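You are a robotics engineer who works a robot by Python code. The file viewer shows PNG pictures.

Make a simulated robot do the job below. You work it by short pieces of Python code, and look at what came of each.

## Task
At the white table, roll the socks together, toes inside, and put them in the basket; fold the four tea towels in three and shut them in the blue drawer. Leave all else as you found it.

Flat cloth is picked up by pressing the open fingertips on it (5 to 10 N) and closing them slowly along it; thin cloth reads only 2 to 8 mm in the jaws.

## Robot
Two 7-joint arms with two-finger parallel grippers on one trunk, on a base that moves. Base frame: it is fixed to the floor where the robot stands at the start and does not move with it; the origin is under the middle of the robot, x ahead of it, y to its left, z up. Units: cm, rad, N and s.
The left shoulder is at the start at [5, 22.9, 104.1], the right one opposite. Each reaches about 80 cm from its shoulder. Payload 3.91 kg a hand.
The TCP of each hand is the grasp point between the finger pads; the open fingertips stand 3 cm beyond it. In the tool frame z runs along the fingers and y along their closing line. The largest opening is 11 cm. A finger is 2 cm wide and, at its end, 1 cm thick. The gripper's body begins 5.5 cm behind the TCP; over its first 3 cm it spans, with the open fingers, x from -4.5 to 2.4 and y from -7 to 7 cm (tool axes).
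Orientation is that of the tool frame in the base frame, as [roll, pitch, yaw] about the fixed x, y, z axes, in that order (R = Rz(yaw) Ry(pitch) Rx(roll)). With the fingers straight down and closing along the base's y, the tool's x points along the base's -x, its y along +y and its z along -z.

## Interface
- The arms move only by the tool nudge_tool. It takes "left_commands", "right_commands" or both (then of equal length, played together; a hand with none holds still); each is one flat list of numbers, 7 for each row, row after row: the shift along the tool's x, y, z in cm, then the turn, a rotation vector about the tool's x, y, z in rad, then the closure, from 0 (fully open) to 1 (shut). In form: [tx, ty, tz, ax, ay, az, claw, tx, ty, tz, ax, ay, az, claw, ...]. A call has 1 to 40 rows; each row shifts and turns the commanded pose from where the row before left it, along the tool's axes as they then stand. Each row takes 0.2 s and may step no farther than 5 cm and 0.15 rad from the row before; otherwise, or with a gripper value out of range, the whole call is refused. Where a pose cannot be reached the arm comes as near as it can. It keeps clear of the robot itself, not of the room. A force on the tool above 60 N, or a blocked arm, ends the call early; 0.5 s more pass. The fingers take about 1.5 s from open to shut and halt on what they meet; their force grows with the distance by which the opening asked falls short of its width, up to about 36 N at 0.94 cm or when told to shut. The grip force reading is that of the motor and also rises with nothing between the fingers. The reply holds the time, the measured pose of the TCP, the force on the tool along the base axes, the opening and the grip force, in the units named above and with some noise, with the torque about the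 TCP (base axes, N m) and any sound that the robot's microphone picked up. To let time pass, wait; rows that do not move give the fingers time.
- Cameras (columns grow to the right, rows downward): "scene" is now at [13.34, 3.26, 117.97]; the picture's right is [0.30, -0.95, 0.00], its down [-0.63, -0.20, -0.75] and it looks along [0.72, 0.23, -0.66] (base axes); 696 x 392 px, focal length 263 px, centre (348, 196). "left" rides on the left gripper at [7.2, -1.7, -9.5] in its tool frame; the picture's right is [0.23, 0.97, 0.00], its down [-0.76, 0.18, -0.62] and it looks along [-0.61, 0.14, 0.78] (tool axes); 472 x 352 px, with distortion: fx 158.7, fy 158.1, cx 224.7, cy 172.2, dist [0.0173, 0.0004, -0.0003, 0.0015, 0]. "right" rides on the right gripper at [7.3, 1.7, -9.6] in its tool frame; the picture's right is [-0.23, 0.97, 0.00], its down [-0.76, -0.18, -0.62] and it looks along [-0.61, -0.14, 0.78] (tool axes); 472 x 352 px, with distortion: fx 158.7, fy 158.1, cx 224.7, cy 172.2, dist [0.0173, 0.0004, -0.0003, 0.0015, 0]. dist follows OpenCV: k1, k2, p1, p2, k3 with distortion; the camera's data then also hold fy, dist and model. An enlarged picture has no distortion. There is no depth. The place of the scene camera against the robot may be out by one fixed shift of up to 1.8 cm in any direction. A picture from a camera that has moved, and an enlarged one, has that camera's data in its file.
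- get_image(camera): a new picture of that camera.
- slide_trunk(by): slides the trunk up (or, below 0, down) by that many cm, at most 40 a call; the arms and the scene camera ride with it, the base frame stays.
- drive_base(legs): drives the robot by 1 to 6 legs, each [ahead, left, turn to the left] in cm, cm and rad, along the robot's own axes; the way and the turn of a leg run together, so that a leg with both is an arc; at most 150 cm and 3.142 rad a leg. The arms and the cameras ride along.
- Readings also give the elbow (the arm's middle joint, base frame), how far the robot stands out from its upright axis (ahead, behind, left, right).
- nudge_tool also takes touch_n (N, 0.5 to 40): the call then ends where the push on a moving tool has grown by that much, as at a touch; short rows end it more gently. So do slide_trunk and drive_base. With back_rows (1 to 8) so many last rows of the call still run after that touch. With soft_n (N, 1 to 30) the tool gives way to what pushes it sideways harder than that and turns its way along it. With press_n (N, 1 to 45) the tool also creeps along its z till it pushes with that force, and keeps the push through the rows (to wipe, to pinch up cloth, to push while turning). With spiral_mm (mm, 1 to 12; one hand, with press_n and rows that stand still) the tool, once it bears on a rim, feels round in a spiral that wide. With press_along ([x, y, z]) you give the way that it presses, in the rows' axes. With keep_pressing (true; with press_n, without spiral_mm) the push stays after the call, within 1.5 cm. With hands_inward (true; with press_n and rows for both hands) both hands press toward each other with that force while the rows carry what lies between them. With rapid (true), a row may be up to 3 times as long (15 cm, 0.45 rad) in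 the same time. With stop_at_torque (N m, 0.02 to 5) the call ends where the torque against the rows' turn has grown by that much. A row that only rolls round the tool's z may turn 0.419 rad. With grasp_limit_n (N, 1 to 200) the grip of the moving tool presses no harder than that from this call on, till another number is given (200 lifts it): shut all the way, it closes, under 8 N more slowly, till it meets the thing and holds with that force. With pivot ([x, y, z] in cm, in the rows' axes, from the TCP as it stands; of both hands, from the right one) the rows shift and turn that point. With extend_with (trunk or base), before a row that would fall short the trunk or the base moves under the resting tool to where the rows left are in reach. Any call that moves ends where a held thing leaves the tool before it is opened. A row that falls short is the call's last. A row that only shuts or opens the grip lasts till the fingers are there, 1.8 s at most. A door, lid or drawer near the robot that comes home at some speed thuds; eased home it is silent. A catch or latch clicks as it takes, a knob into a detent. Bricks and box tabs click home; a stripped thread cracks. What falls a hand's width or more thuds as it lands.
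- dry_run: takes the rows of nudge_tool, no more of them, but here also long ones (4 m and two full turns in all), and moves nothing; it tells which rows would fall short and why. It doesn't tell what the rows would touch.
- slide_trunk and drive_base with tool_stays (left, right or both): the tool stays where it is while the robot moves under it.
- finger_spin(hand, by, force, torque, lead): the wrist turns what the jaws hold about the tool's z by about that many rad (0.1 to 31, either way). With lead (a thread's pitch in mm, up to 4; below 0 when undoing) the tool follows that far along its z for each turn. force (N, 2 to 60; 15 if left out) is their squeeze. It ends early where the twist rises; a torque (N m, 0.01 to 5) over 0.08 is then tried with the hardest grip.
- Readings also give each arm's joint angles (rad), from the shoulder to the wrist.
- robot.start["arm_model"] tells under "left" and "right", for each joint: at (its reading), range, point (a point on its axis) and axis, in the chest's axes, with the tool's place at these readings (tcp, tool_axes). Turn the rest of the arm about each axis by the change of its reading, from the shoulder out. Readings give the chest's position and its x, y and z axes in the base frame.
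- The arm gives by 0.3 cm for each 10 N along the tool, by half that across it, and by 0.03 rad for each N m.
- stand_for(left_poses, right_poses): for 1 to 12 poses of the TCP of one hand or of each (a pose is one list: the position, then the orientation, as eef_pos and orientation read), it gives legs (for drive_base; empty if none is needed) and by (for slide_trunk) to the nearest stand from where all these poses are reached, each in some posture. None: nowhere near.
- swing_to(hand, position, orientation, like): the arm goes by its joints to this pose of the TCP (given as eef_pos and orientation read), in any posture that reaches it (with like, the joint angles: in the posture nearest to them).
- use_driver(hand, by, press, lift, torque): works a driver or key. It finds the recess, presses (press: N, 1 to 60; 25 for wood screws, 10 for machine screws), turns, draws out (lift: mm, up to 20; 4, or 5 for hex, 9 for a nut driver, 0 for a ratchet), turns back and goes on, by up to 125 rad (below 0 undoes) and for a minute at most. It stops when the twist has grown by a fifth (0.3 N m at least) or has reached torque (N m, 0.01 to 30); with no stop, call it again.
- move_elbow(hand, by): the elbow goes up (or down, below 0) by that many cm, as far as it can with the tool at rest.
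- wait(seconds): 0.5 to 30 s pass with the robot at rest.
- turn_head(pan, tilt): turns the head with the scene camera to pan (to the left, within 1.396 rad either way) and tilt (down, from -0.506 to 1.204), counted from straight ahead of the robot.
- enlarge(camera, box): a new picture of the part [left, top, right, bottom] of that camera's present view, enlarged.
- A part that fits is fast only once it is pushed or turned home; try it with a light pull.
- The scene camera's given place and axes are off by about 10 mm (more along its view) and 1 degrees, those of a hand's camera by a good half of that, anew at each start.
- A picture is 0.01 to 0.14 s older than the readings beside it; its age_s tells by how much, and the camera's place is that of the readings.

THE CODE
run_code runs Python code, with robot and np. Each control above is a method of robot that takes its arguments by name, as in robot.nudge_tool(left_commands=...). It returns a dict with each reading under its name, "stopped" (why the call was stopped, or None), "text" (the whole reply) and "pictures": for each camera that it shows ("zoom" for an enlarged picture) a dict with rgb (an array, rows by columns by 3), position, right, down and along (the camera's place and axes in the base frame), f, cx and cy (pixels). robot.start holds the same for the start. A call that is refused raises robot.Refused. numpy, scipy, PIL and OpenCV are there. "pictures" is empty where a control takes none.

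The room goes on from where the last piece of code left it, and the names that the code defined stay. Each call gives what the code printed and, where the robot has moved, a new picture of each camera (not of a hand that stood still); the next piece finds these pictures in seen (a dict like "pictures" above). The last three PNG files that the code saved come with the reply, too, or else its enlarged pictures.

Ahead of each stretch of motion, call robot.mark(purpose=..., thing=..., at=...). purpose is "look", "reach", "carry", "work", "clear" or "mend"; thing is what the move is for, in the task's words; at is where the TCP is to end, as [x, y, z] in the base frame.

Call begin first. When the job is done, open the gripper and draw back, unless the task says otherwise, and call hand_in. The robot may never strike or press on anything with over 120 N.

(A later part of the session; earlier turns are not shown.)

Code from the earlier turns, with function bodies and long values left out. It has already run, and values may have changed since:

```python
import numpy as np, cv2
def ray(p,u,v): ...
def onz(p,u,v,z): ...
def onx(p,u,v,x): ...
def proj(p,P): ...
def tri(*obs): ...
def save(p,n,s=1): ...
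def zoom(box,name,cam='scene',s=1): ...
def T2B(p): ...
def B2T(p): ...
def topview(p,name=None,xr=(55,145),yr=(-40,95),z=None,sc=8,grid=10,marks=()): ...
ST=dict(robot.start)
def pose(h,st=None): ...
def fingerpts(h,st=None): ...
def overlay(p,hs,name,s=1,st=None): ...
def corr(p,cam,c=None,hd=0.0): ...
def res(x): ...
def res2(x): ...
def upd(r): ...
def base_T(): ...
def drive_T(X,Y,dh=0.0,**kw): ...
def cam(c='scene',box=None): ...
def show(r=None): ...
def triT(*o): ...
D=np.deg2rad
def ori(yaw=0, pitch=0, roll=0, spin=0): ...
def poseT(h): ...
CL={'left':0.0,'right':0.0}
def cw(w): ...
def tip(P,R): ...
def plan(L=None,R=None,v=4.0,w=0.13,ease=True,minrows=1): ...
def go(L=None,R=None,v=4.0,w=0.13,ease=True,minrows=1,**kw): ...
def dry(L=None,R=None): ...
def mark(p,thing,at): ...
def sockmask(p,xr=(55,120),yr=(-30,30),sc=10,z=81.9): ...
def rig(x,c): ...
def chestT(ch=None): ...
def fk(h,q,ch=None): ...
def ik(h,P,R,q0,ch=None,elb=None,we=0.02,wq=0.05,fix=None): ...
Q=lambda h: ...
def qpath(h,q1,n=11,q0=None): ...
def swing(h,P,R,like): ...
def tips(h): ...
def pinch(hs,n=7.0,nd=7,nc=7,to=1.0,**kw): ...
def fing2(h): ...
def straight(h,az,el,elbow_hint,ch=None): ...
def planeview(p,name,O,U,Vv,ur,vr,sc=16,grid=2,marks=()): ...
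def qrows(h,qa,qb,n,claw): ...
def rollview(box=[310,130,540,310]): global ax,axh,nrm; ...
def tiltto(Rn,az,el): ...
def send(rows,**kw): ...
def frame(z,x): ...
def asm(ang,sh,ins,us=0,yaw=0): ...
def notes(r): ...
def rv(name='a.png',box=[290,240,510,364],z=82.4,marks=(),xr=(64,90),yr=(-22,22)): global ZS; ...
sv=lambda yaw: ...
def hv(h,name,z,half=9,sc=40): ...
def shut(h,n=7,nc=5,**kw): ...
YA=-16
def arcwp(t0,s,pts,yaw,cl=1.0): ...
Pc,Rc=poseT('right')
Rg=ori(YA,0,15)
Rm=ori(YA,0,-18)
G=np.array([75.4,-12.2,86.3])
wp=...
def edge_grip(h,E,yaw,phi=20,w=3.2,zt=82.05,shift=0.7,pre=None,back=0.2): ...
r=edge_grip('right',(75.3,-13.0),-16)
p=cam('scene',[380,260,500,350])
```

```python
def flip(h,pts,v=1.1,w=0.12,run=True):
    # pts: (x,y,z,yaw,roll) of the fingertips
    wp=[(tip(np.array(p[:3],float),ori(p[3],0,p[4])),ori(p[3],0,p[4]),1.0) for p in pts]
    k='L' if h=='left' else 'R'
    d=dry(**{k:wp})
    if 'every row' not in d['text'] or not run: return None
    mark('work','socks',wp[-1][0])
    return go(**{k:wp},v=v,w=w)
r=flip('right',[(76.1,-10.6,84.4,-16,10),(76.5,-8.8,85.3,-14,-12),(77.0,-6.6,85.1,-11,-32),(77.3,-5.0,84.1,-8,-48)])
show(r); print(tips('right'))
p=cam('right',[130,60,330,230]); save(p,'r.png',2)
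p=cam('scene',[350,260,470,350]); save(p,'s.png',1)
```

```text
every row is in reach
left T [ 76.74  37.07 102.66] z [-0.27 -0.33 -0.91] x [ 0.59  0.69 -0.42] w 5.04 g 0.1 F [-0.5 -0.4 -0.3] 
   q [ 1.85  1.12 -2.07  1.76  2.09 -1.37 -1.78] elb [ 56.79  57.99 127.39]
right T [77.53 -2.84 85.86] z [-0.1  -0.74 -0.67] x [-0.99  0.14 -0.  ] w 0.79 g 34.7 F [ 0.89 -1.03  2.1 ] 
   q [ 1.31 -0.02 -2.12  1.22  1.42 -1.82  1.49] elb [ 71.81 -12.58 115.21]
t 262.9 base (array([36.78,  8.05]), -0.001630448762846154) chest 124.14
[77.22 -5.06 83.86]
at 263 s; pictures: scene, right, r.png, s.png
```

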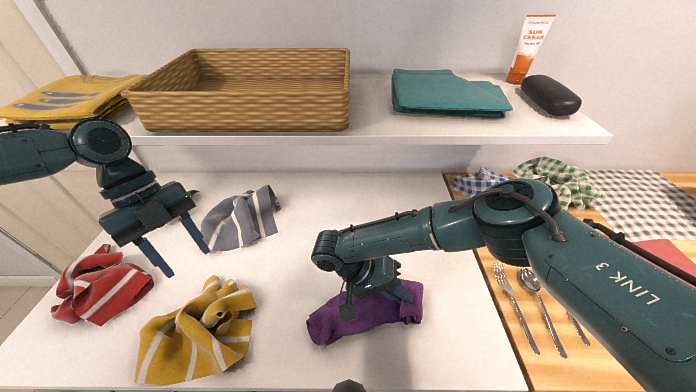

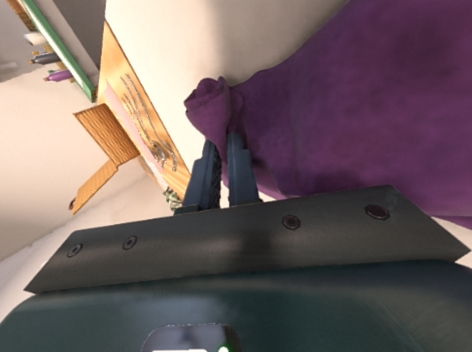

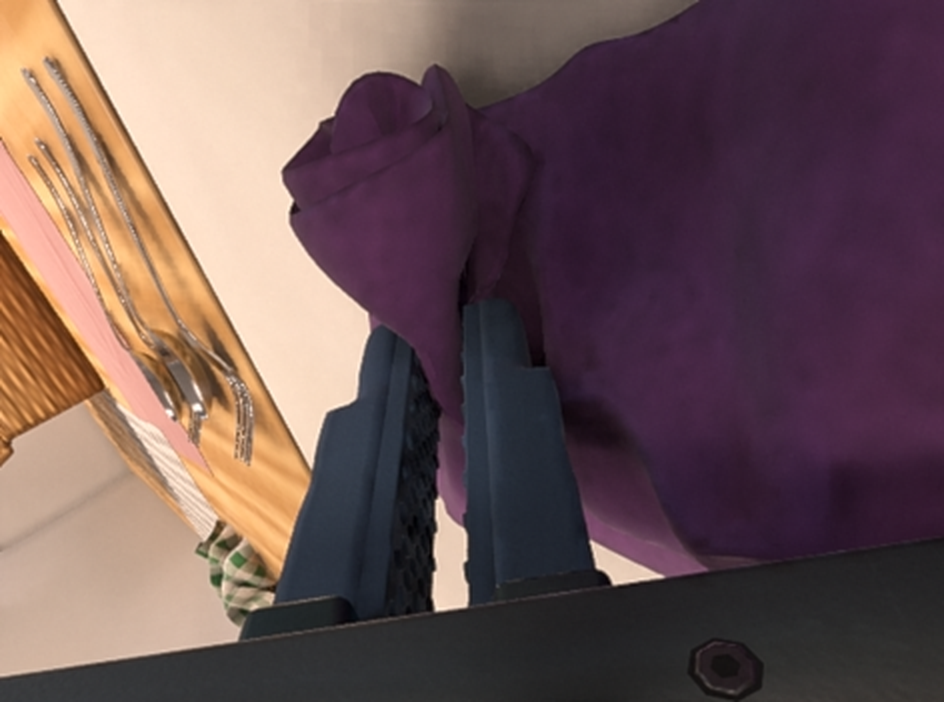

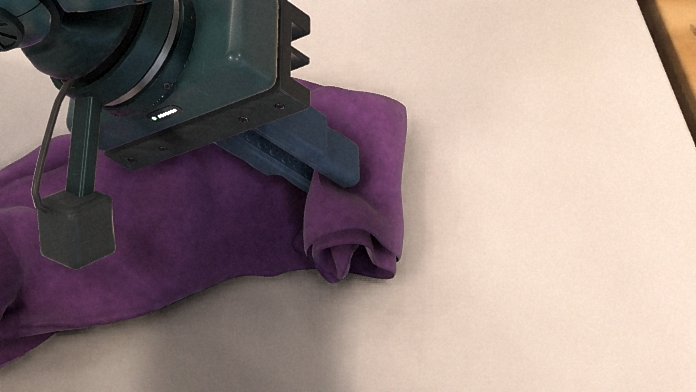

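```python
def unflip(h,G,yaw,phi=15,wo=2.2,out=2.4,w=4.2):
    Pc,Rc=poseT(h); k='L' if h=='left' else 'R'
    up=Rc[:,1]*np.sign(Rc[2,1])
    w0=0.85
    P1=Pc+up*(wo-w0)/2
    mark('clear','socks',P1-Rc[:,2]*out)
    r=go(**{k:[(P1,Rc,cw(wo))]},minrows=3,ease=False)
    Rg=ori(yaw,0,phi); Rm=ori(yaw,0,-22)
    t=tips(h); G=np.array(G,float)
    M=(t+G)/2+np.array([*sv(yaw)[:2],0])*2.0; M[2]=G[2]+1.0
    mark('reach','socks',tip(G,Rg))
    wp=[(P1-Rc[:,2]*out+np.array([0,0,0.2]),Rc,cw(wo)),(tip(M,Rm),Rm,cw(3.5)),(tip(G,Rg),Rg,cw(w))]
    return go(**{k:wp},v=1.6,w=0.14)
r=unflip('right',(76.9,-7.5,86.6),-8)
hv('right','h.png',82.9)
p=cam('right',[130,60,330,230]); save(p,'r.png',2)
rv('t.png',z=82.6,xr=(64,88),yr=(-16,22))
```

```text
at 267 s; pictures: scene, right, h.png, r.png, t.png
```

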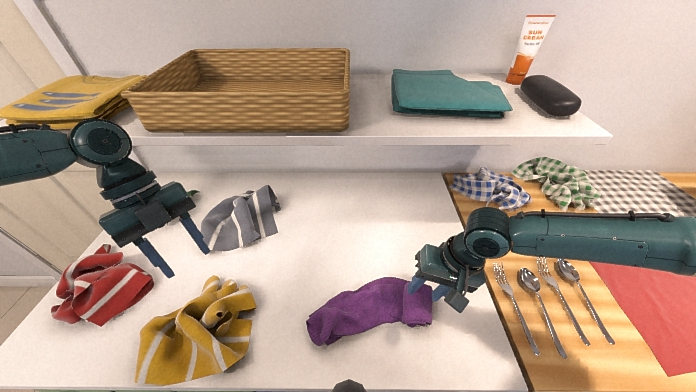

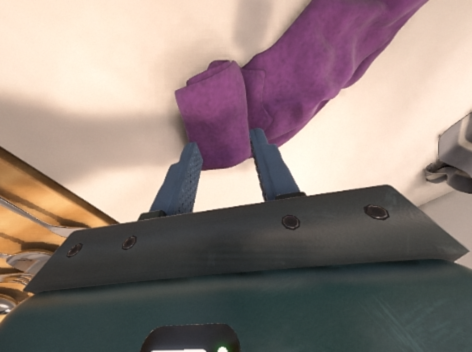

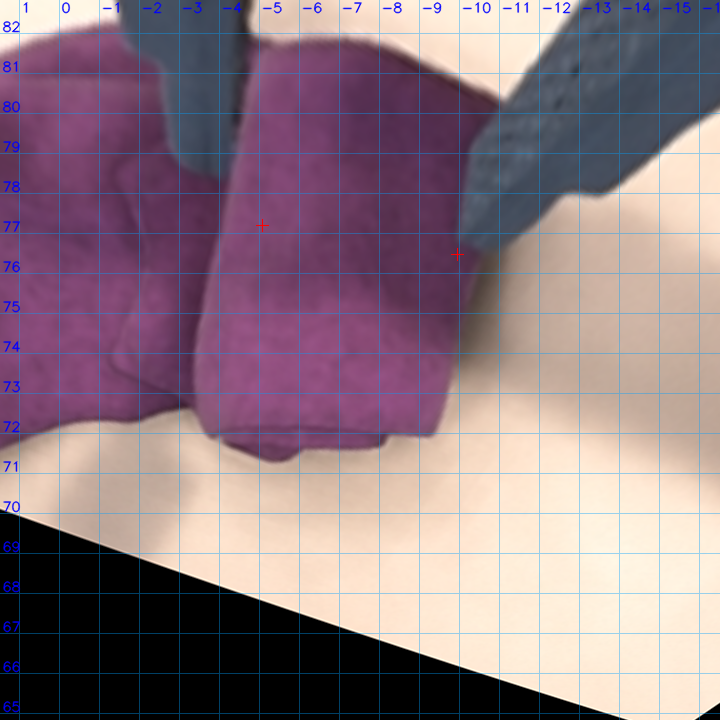

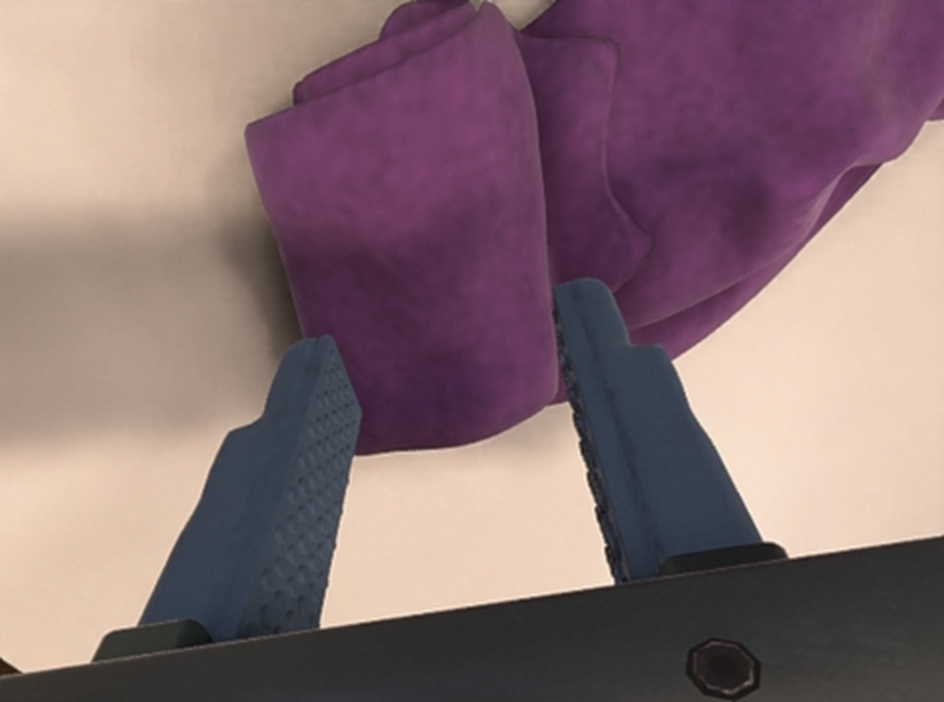

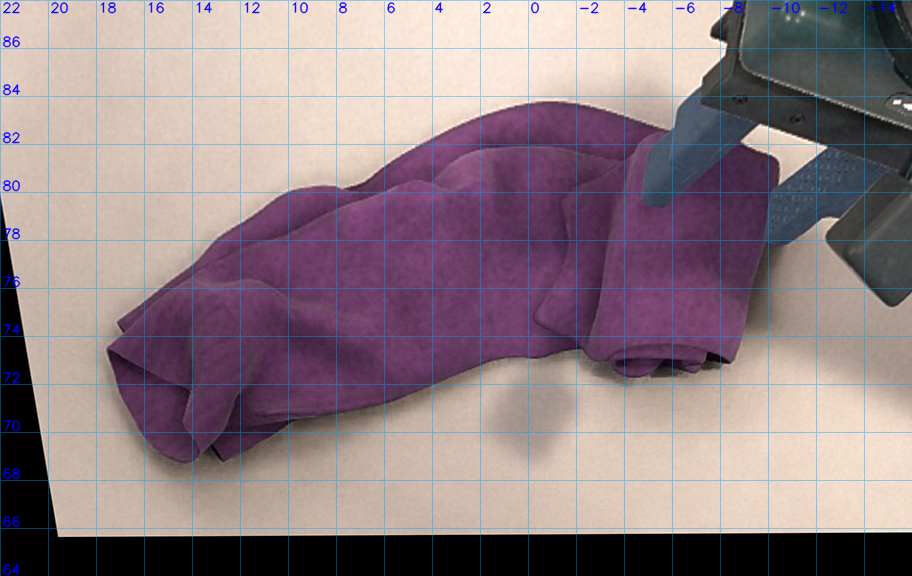

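```python
pts=[(77.3,-7.0,84.6,-9,10),(77.5,-4.8,85.8,-4,-12),(77.5,-2.0,85.6,3,-32),(77.4,0.2,84.4,8,-48)]
flip('right',pts,run=False)
r=edge_grip('right',(76.6,-10.4),-10,phi=18,w=4.2,shift=0.9)
print(tips('right'), ST['right'] if 'right' in ST and False else '')
show(r)
p=cam('right',[130,60,330,230]); save(p,'r.png',2)
p=cam('scene',[350,260,470,350]); save(p,'s.png',1)
```

```text
every row is in reach
down [76.93 -8.64 83.02] None
[77.07 -7.83 82.84] 
left T [ 76.73  37.06 102.67] z [-0.27 -0.33 -0.91] x [ 0.59  0.69 -0.42] w 5.04 g 0.1 F [-0.58 -0.28 -0.3 ] 
   q [ 1.85  1.12 -2.07  1.76  2.09 -1.37 -1.78] elb [ 56.79  57.99 127.39]
right T [76.9  -8.73 85.69] z [ 0.06  0.3  -0.95] x [-0.99  0.17 -0.  ] w 0.67 g 15.1 F [-0.25 -1.07  4.  ] 
   q [ 1.26  0.88 -1.87  1.87  1.31 -0.84  1.22] elb [ 62.16 -37.64 117.2 ]
t 269.8 base (array([36.78,  8.05]), -0.001630448762846154) chest 124.2
at 270 s; pictures: scene, right, r.png, s.png
```

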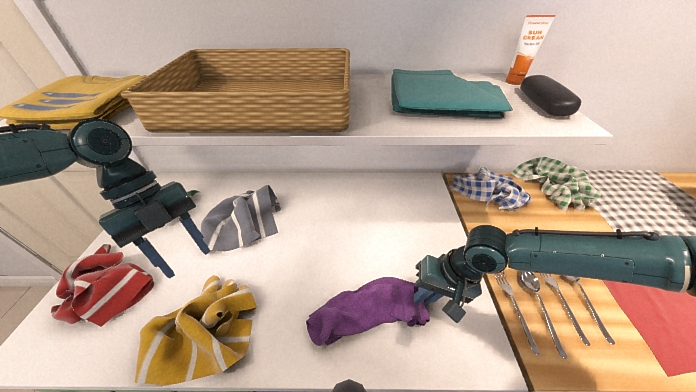

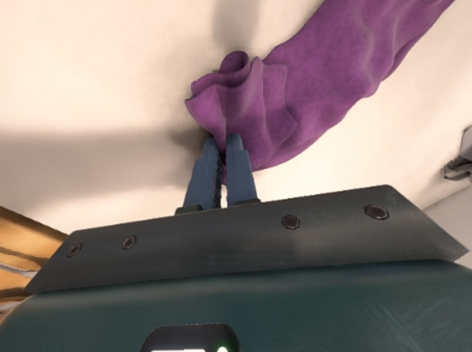

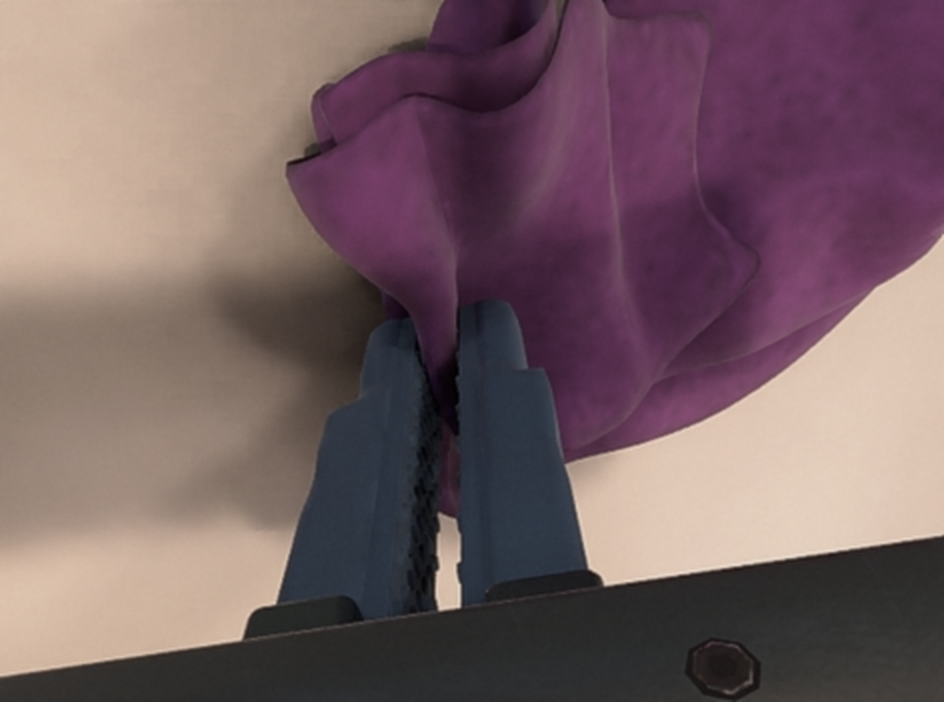

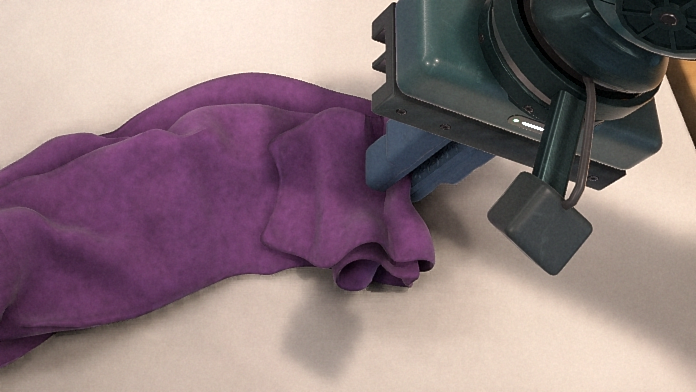

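```python
r=flip('right',[(77.3,-7.0,85.0,-9,10),(77.5,-5.2,87.3,-6,0),(77.6,-3.2,88.4,-2,-12)])
print(tips('right'))
p=cam('right',[130,20,330,190]); save(p,'r.png',2)
p=cam('scene',[350,250,470,340]); save(p,'s.png',1)
p=cam('left'); save(p,'l.png',2)
```

```text
every row is in reach
[77.6  -3.15 88.28]
at 272 s; pictures: scene, right, r.png, s.png, l.png
```

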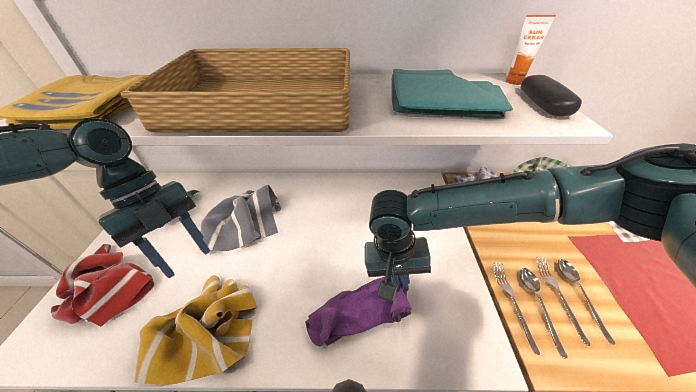

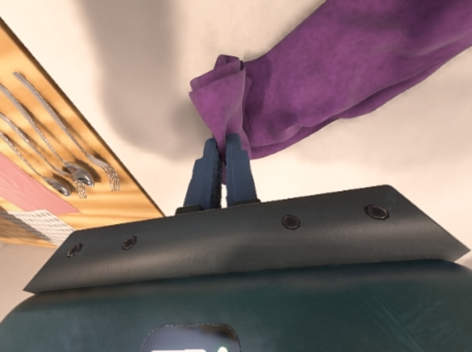

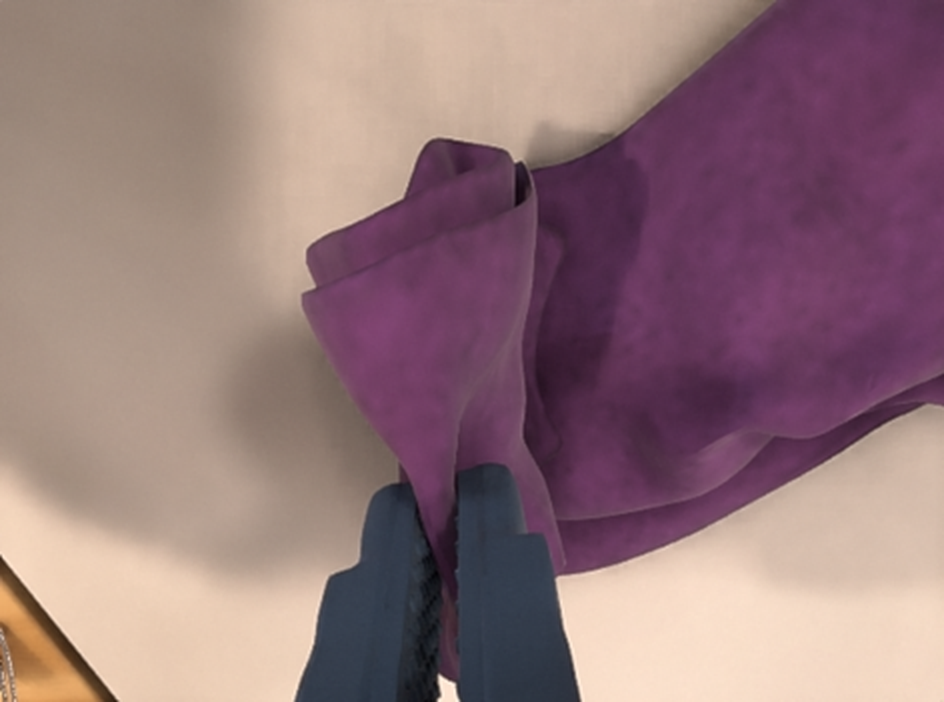

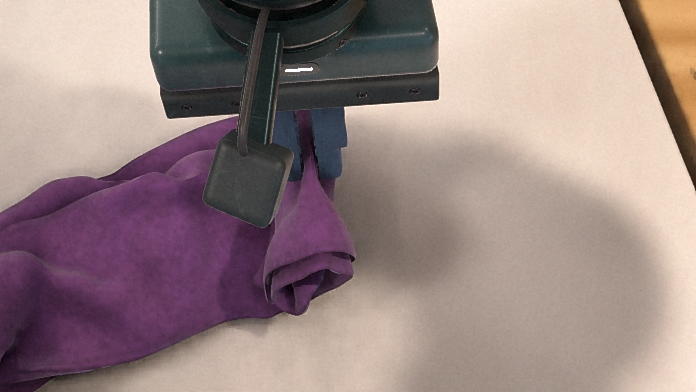

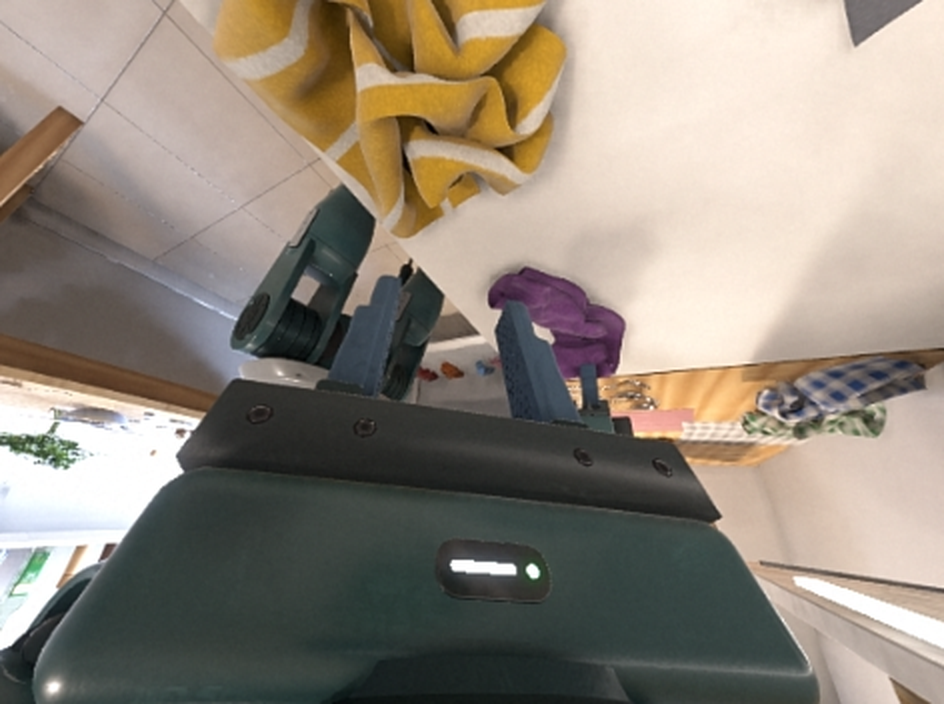

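```python
p=cam('left',[255,135,335,200]); save(p,'l.png',2)
p=cam('right',[200,60,290,140]); save(p,'r.png',2)
```

```text
at 272 s; pictures: l.png, r.png
```

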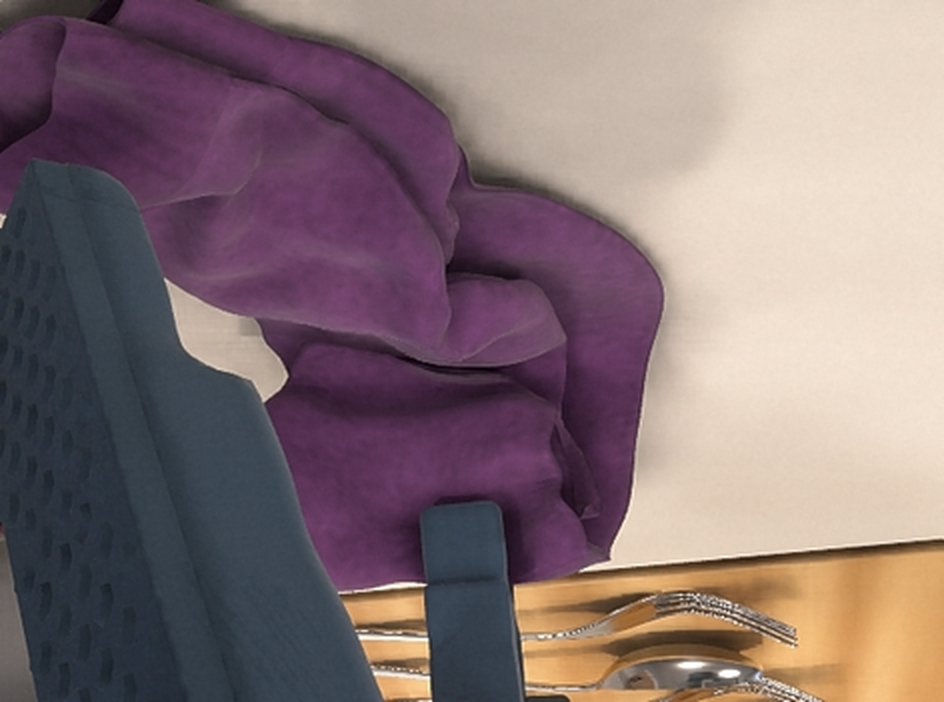

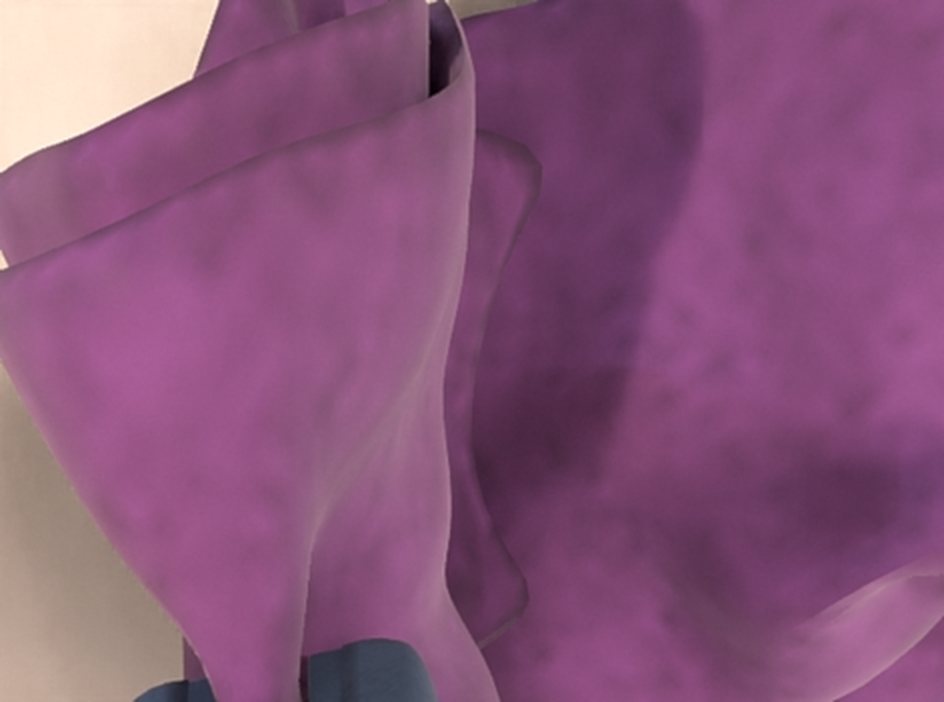

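```python
r=flip('right',[(77.6,-2.6,89.6,1,-26),(77.6,-0.4,87.6,6,-40),(77.5,1.2,84.7,10,-48)],v=1.0,w=0.1)
print(tips('right'))
p=cam('right',[130,20,330,190]); save(p,'r.png',2)
p=cam('scene',[320,250,440,340]); save(p,'s.png',1)
p=cam('left',[255,135,335,200]); save(p,'l.png',2)
```

```text
every row is in reach
[77.59  1.27 84.78]
at 275 s; pictures: scene, right, r.png, s.png, l.png
```

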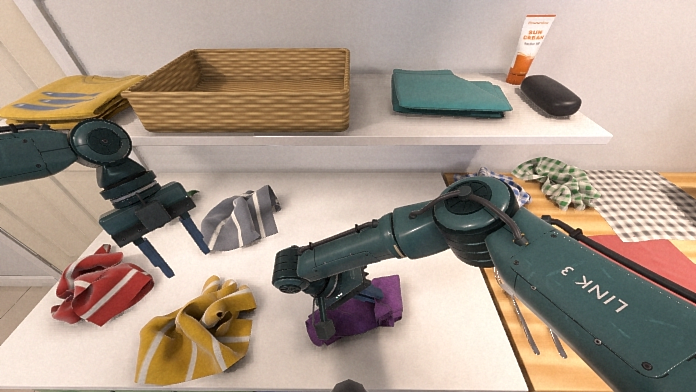

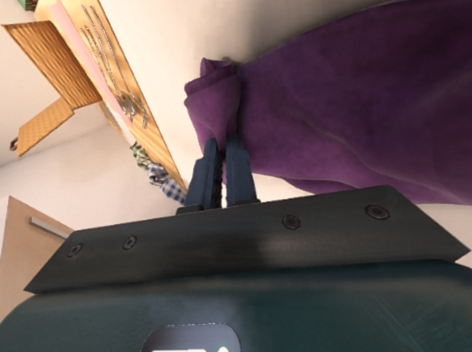

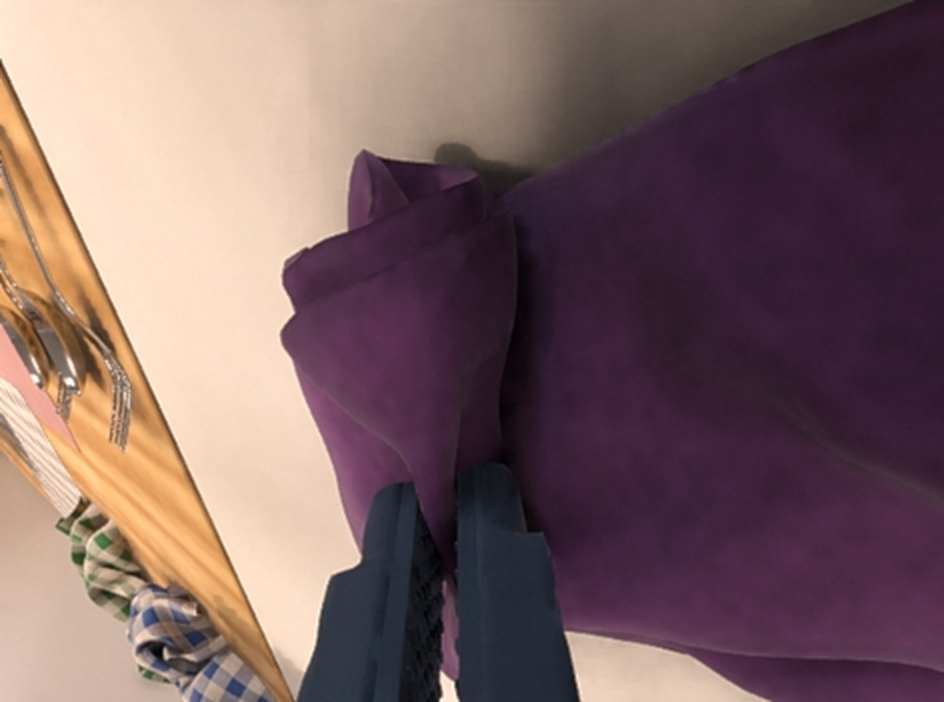

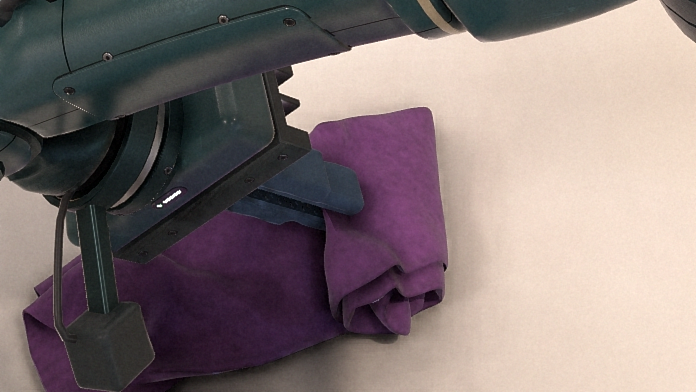

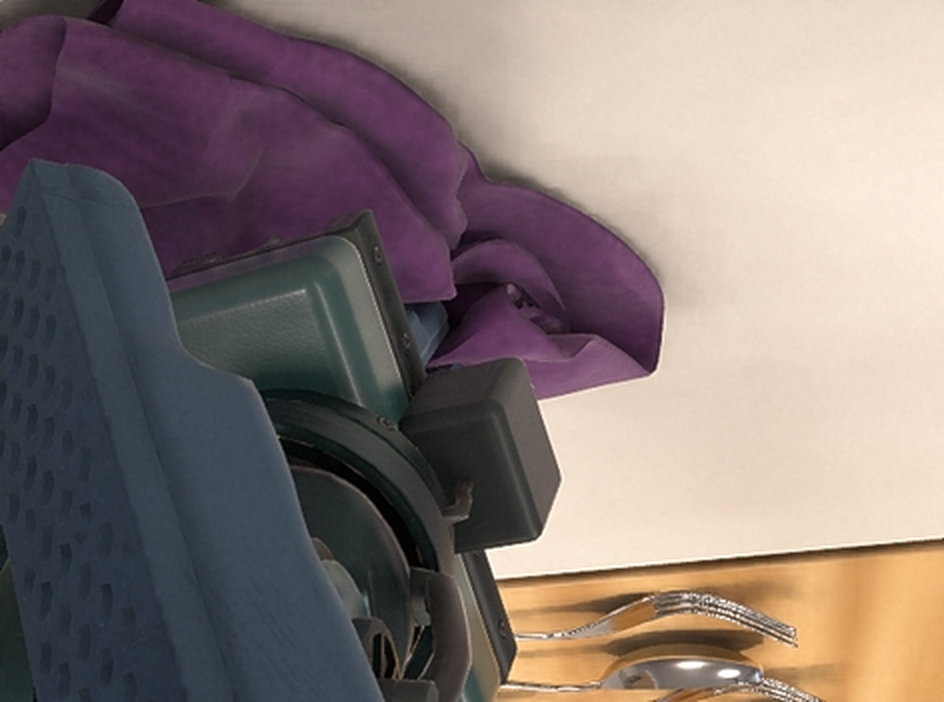

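```python
r=unflip('right',(77.8,-2.0,87.4),8,out=2.2)
hv('right','h.png',83.2)
p=cam('right',[130,30,330,200]); save(p,'r.png',2)
rv('t.png',z=82.8,xr=(64,88),yr=(-10,22))
```

```text
at 278 s; pictures: scene, right, h.png, r.png, t.png
```

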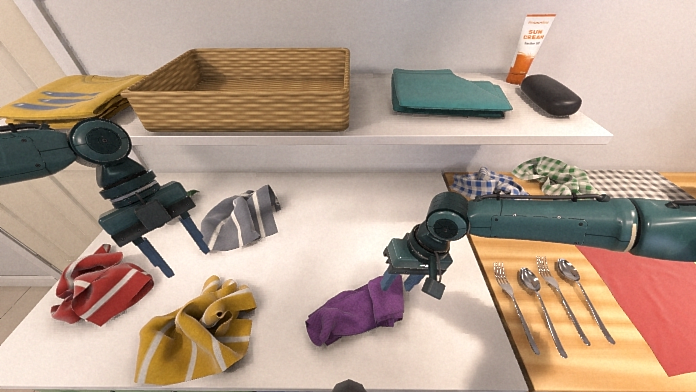

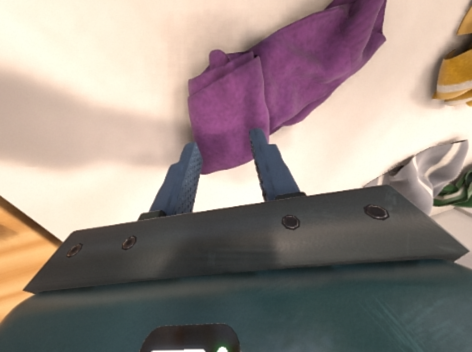

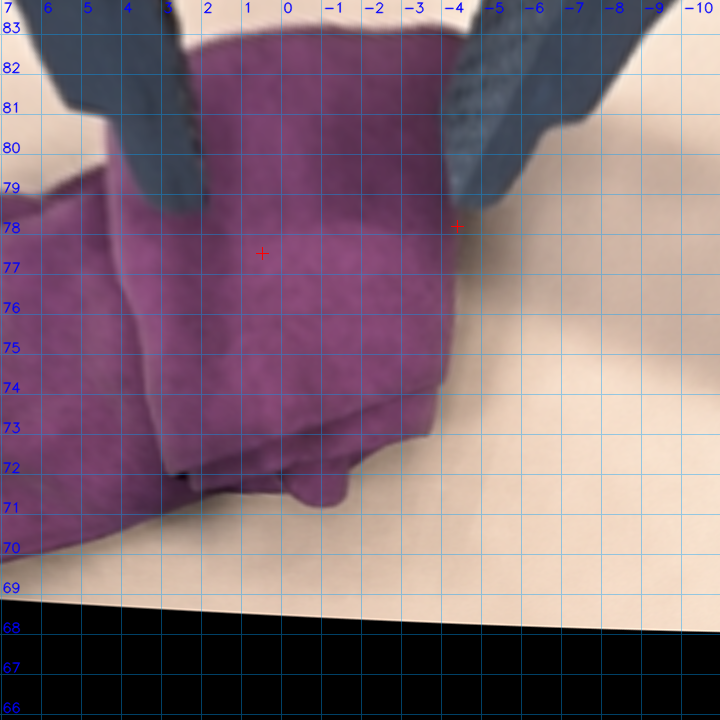

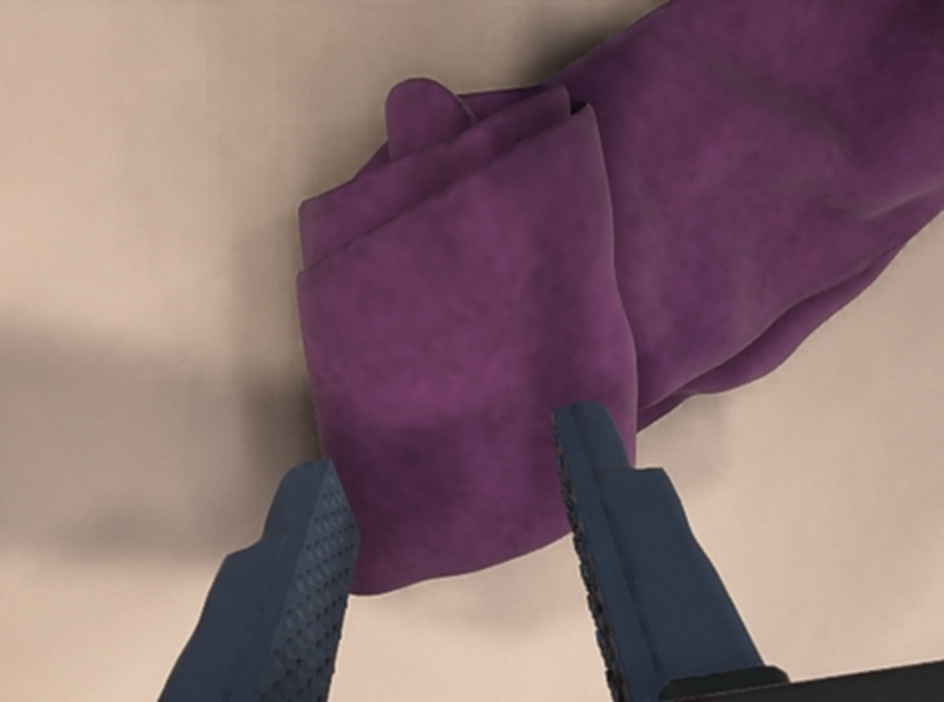

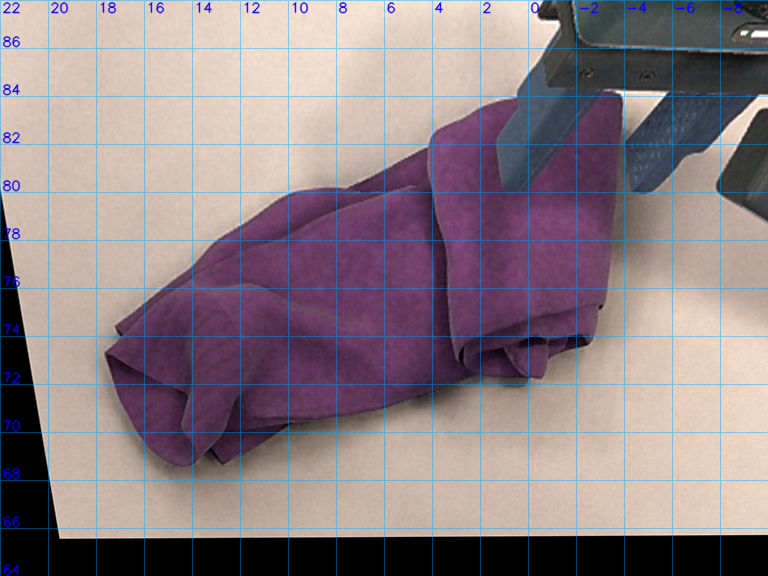

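```python
for y,x,ro in [(9,75.4,-48),(9,75.4,-38),(5,76,-48),(15,73.5,-38),(15,73.5,-25)]:
    print(y,ro,end=': ')
    flip('right',[(78,-2,85,0,15),(77,(y-2)/2,88,10,-15),(x,y,85,20,ro)],run=False)
for Y in (14,20):
    for pitch in (20,35,50):
        for yaw in (0,20):
            Rr=ori(yaw,pitch,0); P=tip(np.array([103,Y,118.]),Rr)
            res=robot.stand_for(right_poses=[list(T2B(P))+list(__import__('scipy.spatial.transform',fromlist=['Rotation']).Rotation.from_matrix(np.array([T2B(Rr[:,i]) for i in range(3)]).T).as_euler('xyz'))])
            print(Y,pitch,yaw,res['text'][:160])
```

```text
9 -48: every row is in reach
9 -38: every row is in reach
5 -48: every row is in reach
15 -38: right hand would fall short: row 10 (row 10: the arm would meet the robot's body; short by 0.4 cm and 0.017 rad; the last pose is in reach with the trunk moved by -5.0 cm; with extend_with the robot looks for a place from which the rows are in reach)
15 -25: every row is in reach
14 20 0 legs: [[0.0, 22.5, 0.0], [0.0, 0.0, 0.262]]
by: 0.0
14 20 20 legs: [[0.0, 22.5, 0.0], [0.0, 0.0, 0.262]]
by: 0.0
14 35 0 legs: [[0.0, 22.5, 0.0], [0.0, 0.0, 0.262]]
by: 0.0
14 35 20 legs: [[0.0, 0.0, 0.262]]
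by: 0.0
14 50 0 legs: [[0.0, 0.0, 0.262]]
by: 0.0
14 50 20 legs: [[0.0, 7.5, 0.0]]
by: 0.0
20 20 0 legs: [[0.0, 30.0, 0.0], [0.0, 0.0, 0.262]]
by: 0.0
20 20 20 legs: [[0.0, 22.5, 0.0], [0.0, 0.0, 0.262]]
by: 0.0
20 35 0 legs: [[0.0, 22.5, 0.0], [0.0, 0.0, 0.262]]
by: 0.0
20 35 20 legs: [[0.0, 22.5, 0.0], [0.0, 0.0, 0.262]]
by: 0.0
20 50 0 legs: [[0.0, 15.0, 0.0]]
by: 0.0
20 50 20 legs: [[0.0, 0.0, 0.262]]
by: 0.0
at 278 s; pictures: scene
```

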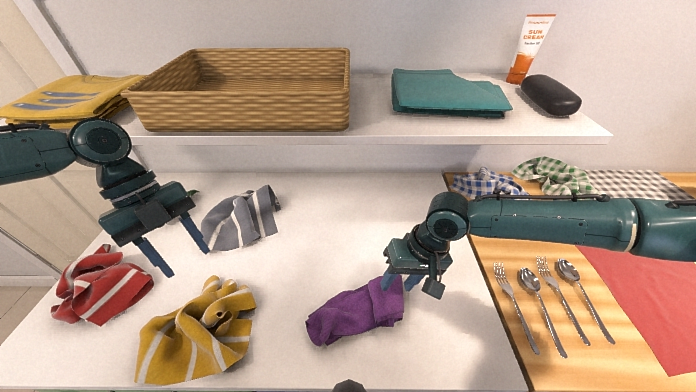

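```python
r=edge_grip('right',(77.8,-4.3),1,phi=16,w=5.2,shift=1.3)
r=go(R=[(*poseT('right'),1.0)],minrows=2) if False else r
show(r); print(tips('right'))
p=cam('right',[130,30,330,200]); save(p,'r.png',2)
p=cam('scene',[320,250,440,340]); save(p,'s.png',1)
```

```text
down [77.77 -2.04 83.09] None
left T [ 76.72  37.05 102.67] z [-0.27 -0.33 -0.91] x [ 0.59  0.69 -0.42] w 5.04 g 0.1 F [-0.6  -0.37 -0.3 ] 
   q [ 1.85  1.12 -2.07  1.76  2.09 -1.37 -1.78] elb [ 56.79  57.99 127.41]
right T [77.8  -1.55 85.92] z [-0.    0.28 -0.96] x [-1.   -0.02 -0.  ] w 1.08 g 31.7 F [-0.03 -1.02  7.  ] 
   q [ 1.26  0.65 -1.83  1.77  1.34 -0.93  1.15] elb [ 66.61 -32.21 115.81]
t 281.3 base (array([36.78,  8.05]), -0.001630448762846154) chest 124.16
[77.79 -0.71 83.04]
at 281 s; pictures: scene, right, r.png, s.png
```

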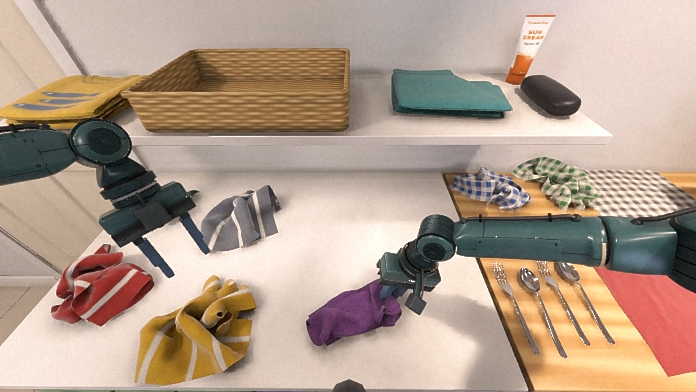

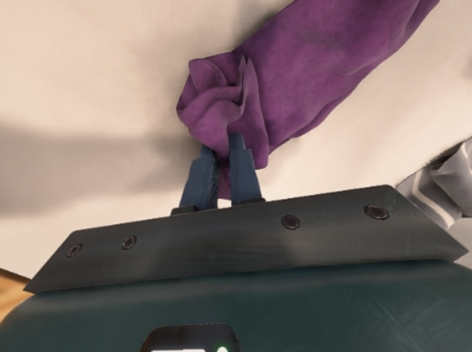

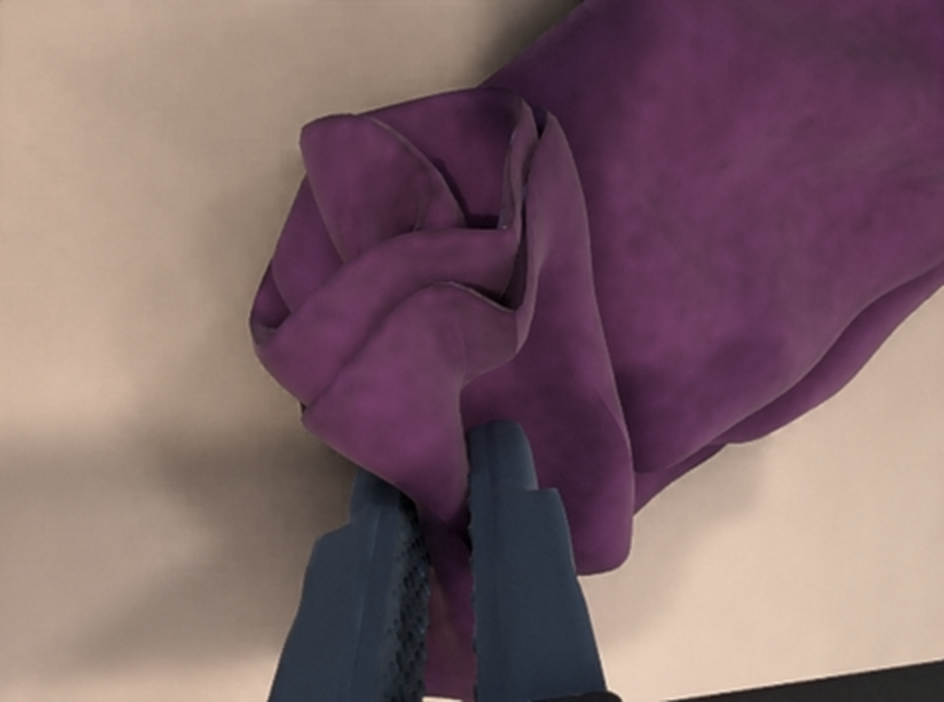

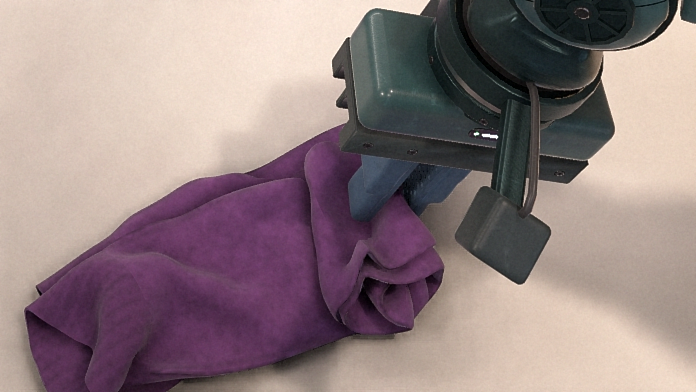

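```python
r=flip('right',[(77.6,0.0,85.3,4,8),(76.9,2.6,86.8,11,-12),(76.1,5.4,86.4,17,-32),(75.5,7.2,84.8,21,-48)],v=1.1,w=0.12)
print(tips('right'))
p=cam('right',[130,20,330,190]); save(p,'r.png',2)
p=cam('scene',[290,250,410,350]); save(p,'s.png',1)
```

```text
every row is in reach
[75.48  7.25 84.52]
at 285 s; pictures: scene, right, r.png, s.png
```

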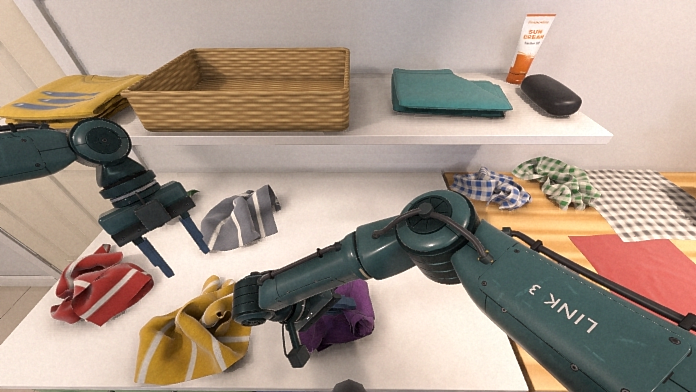

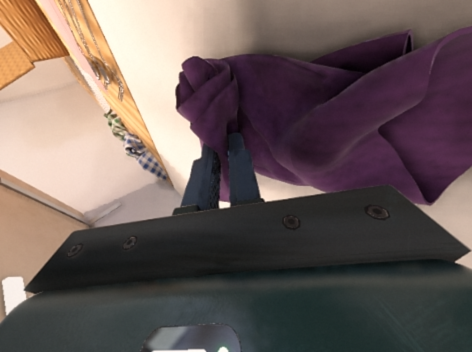

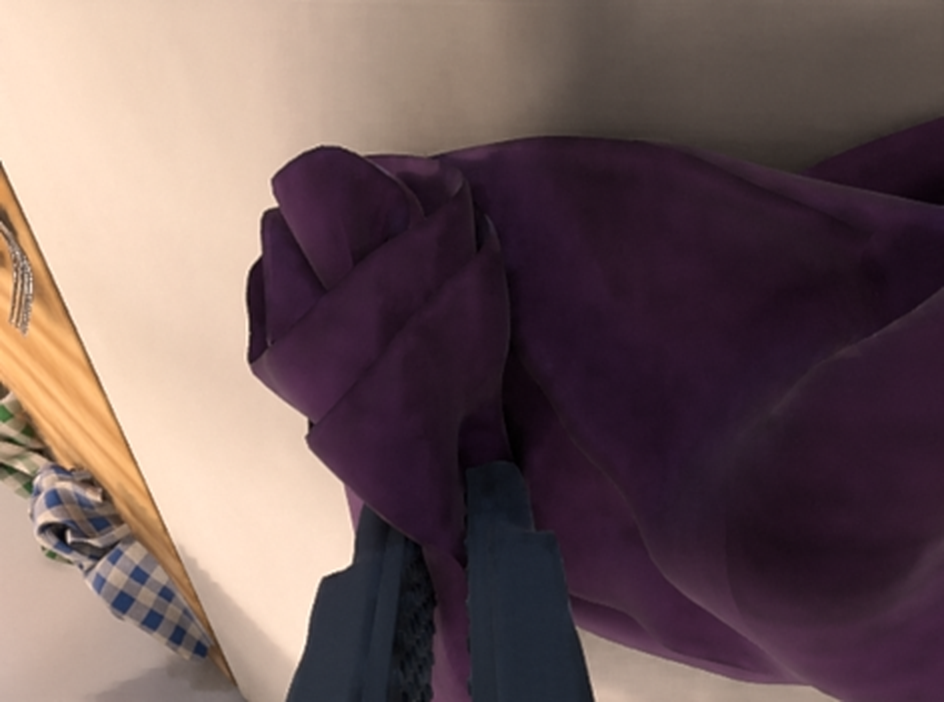

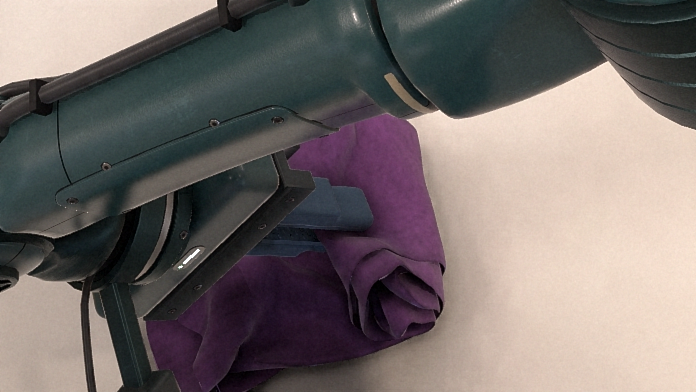

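```python
r=unflip('right',(76.7,4.0,88.0),18,wo=2.6,out=2.8,w=5.0)
hv('right','h.png',83.4)
p=cam('right',[130,10,350,200]); save(p,'r.png',2)
rv('t.png',z=82.8,xr=(64,88),yr=(-6,22))
```

```text
at 288 s; pictures: scene, right, h.png, r.png, t.png
```

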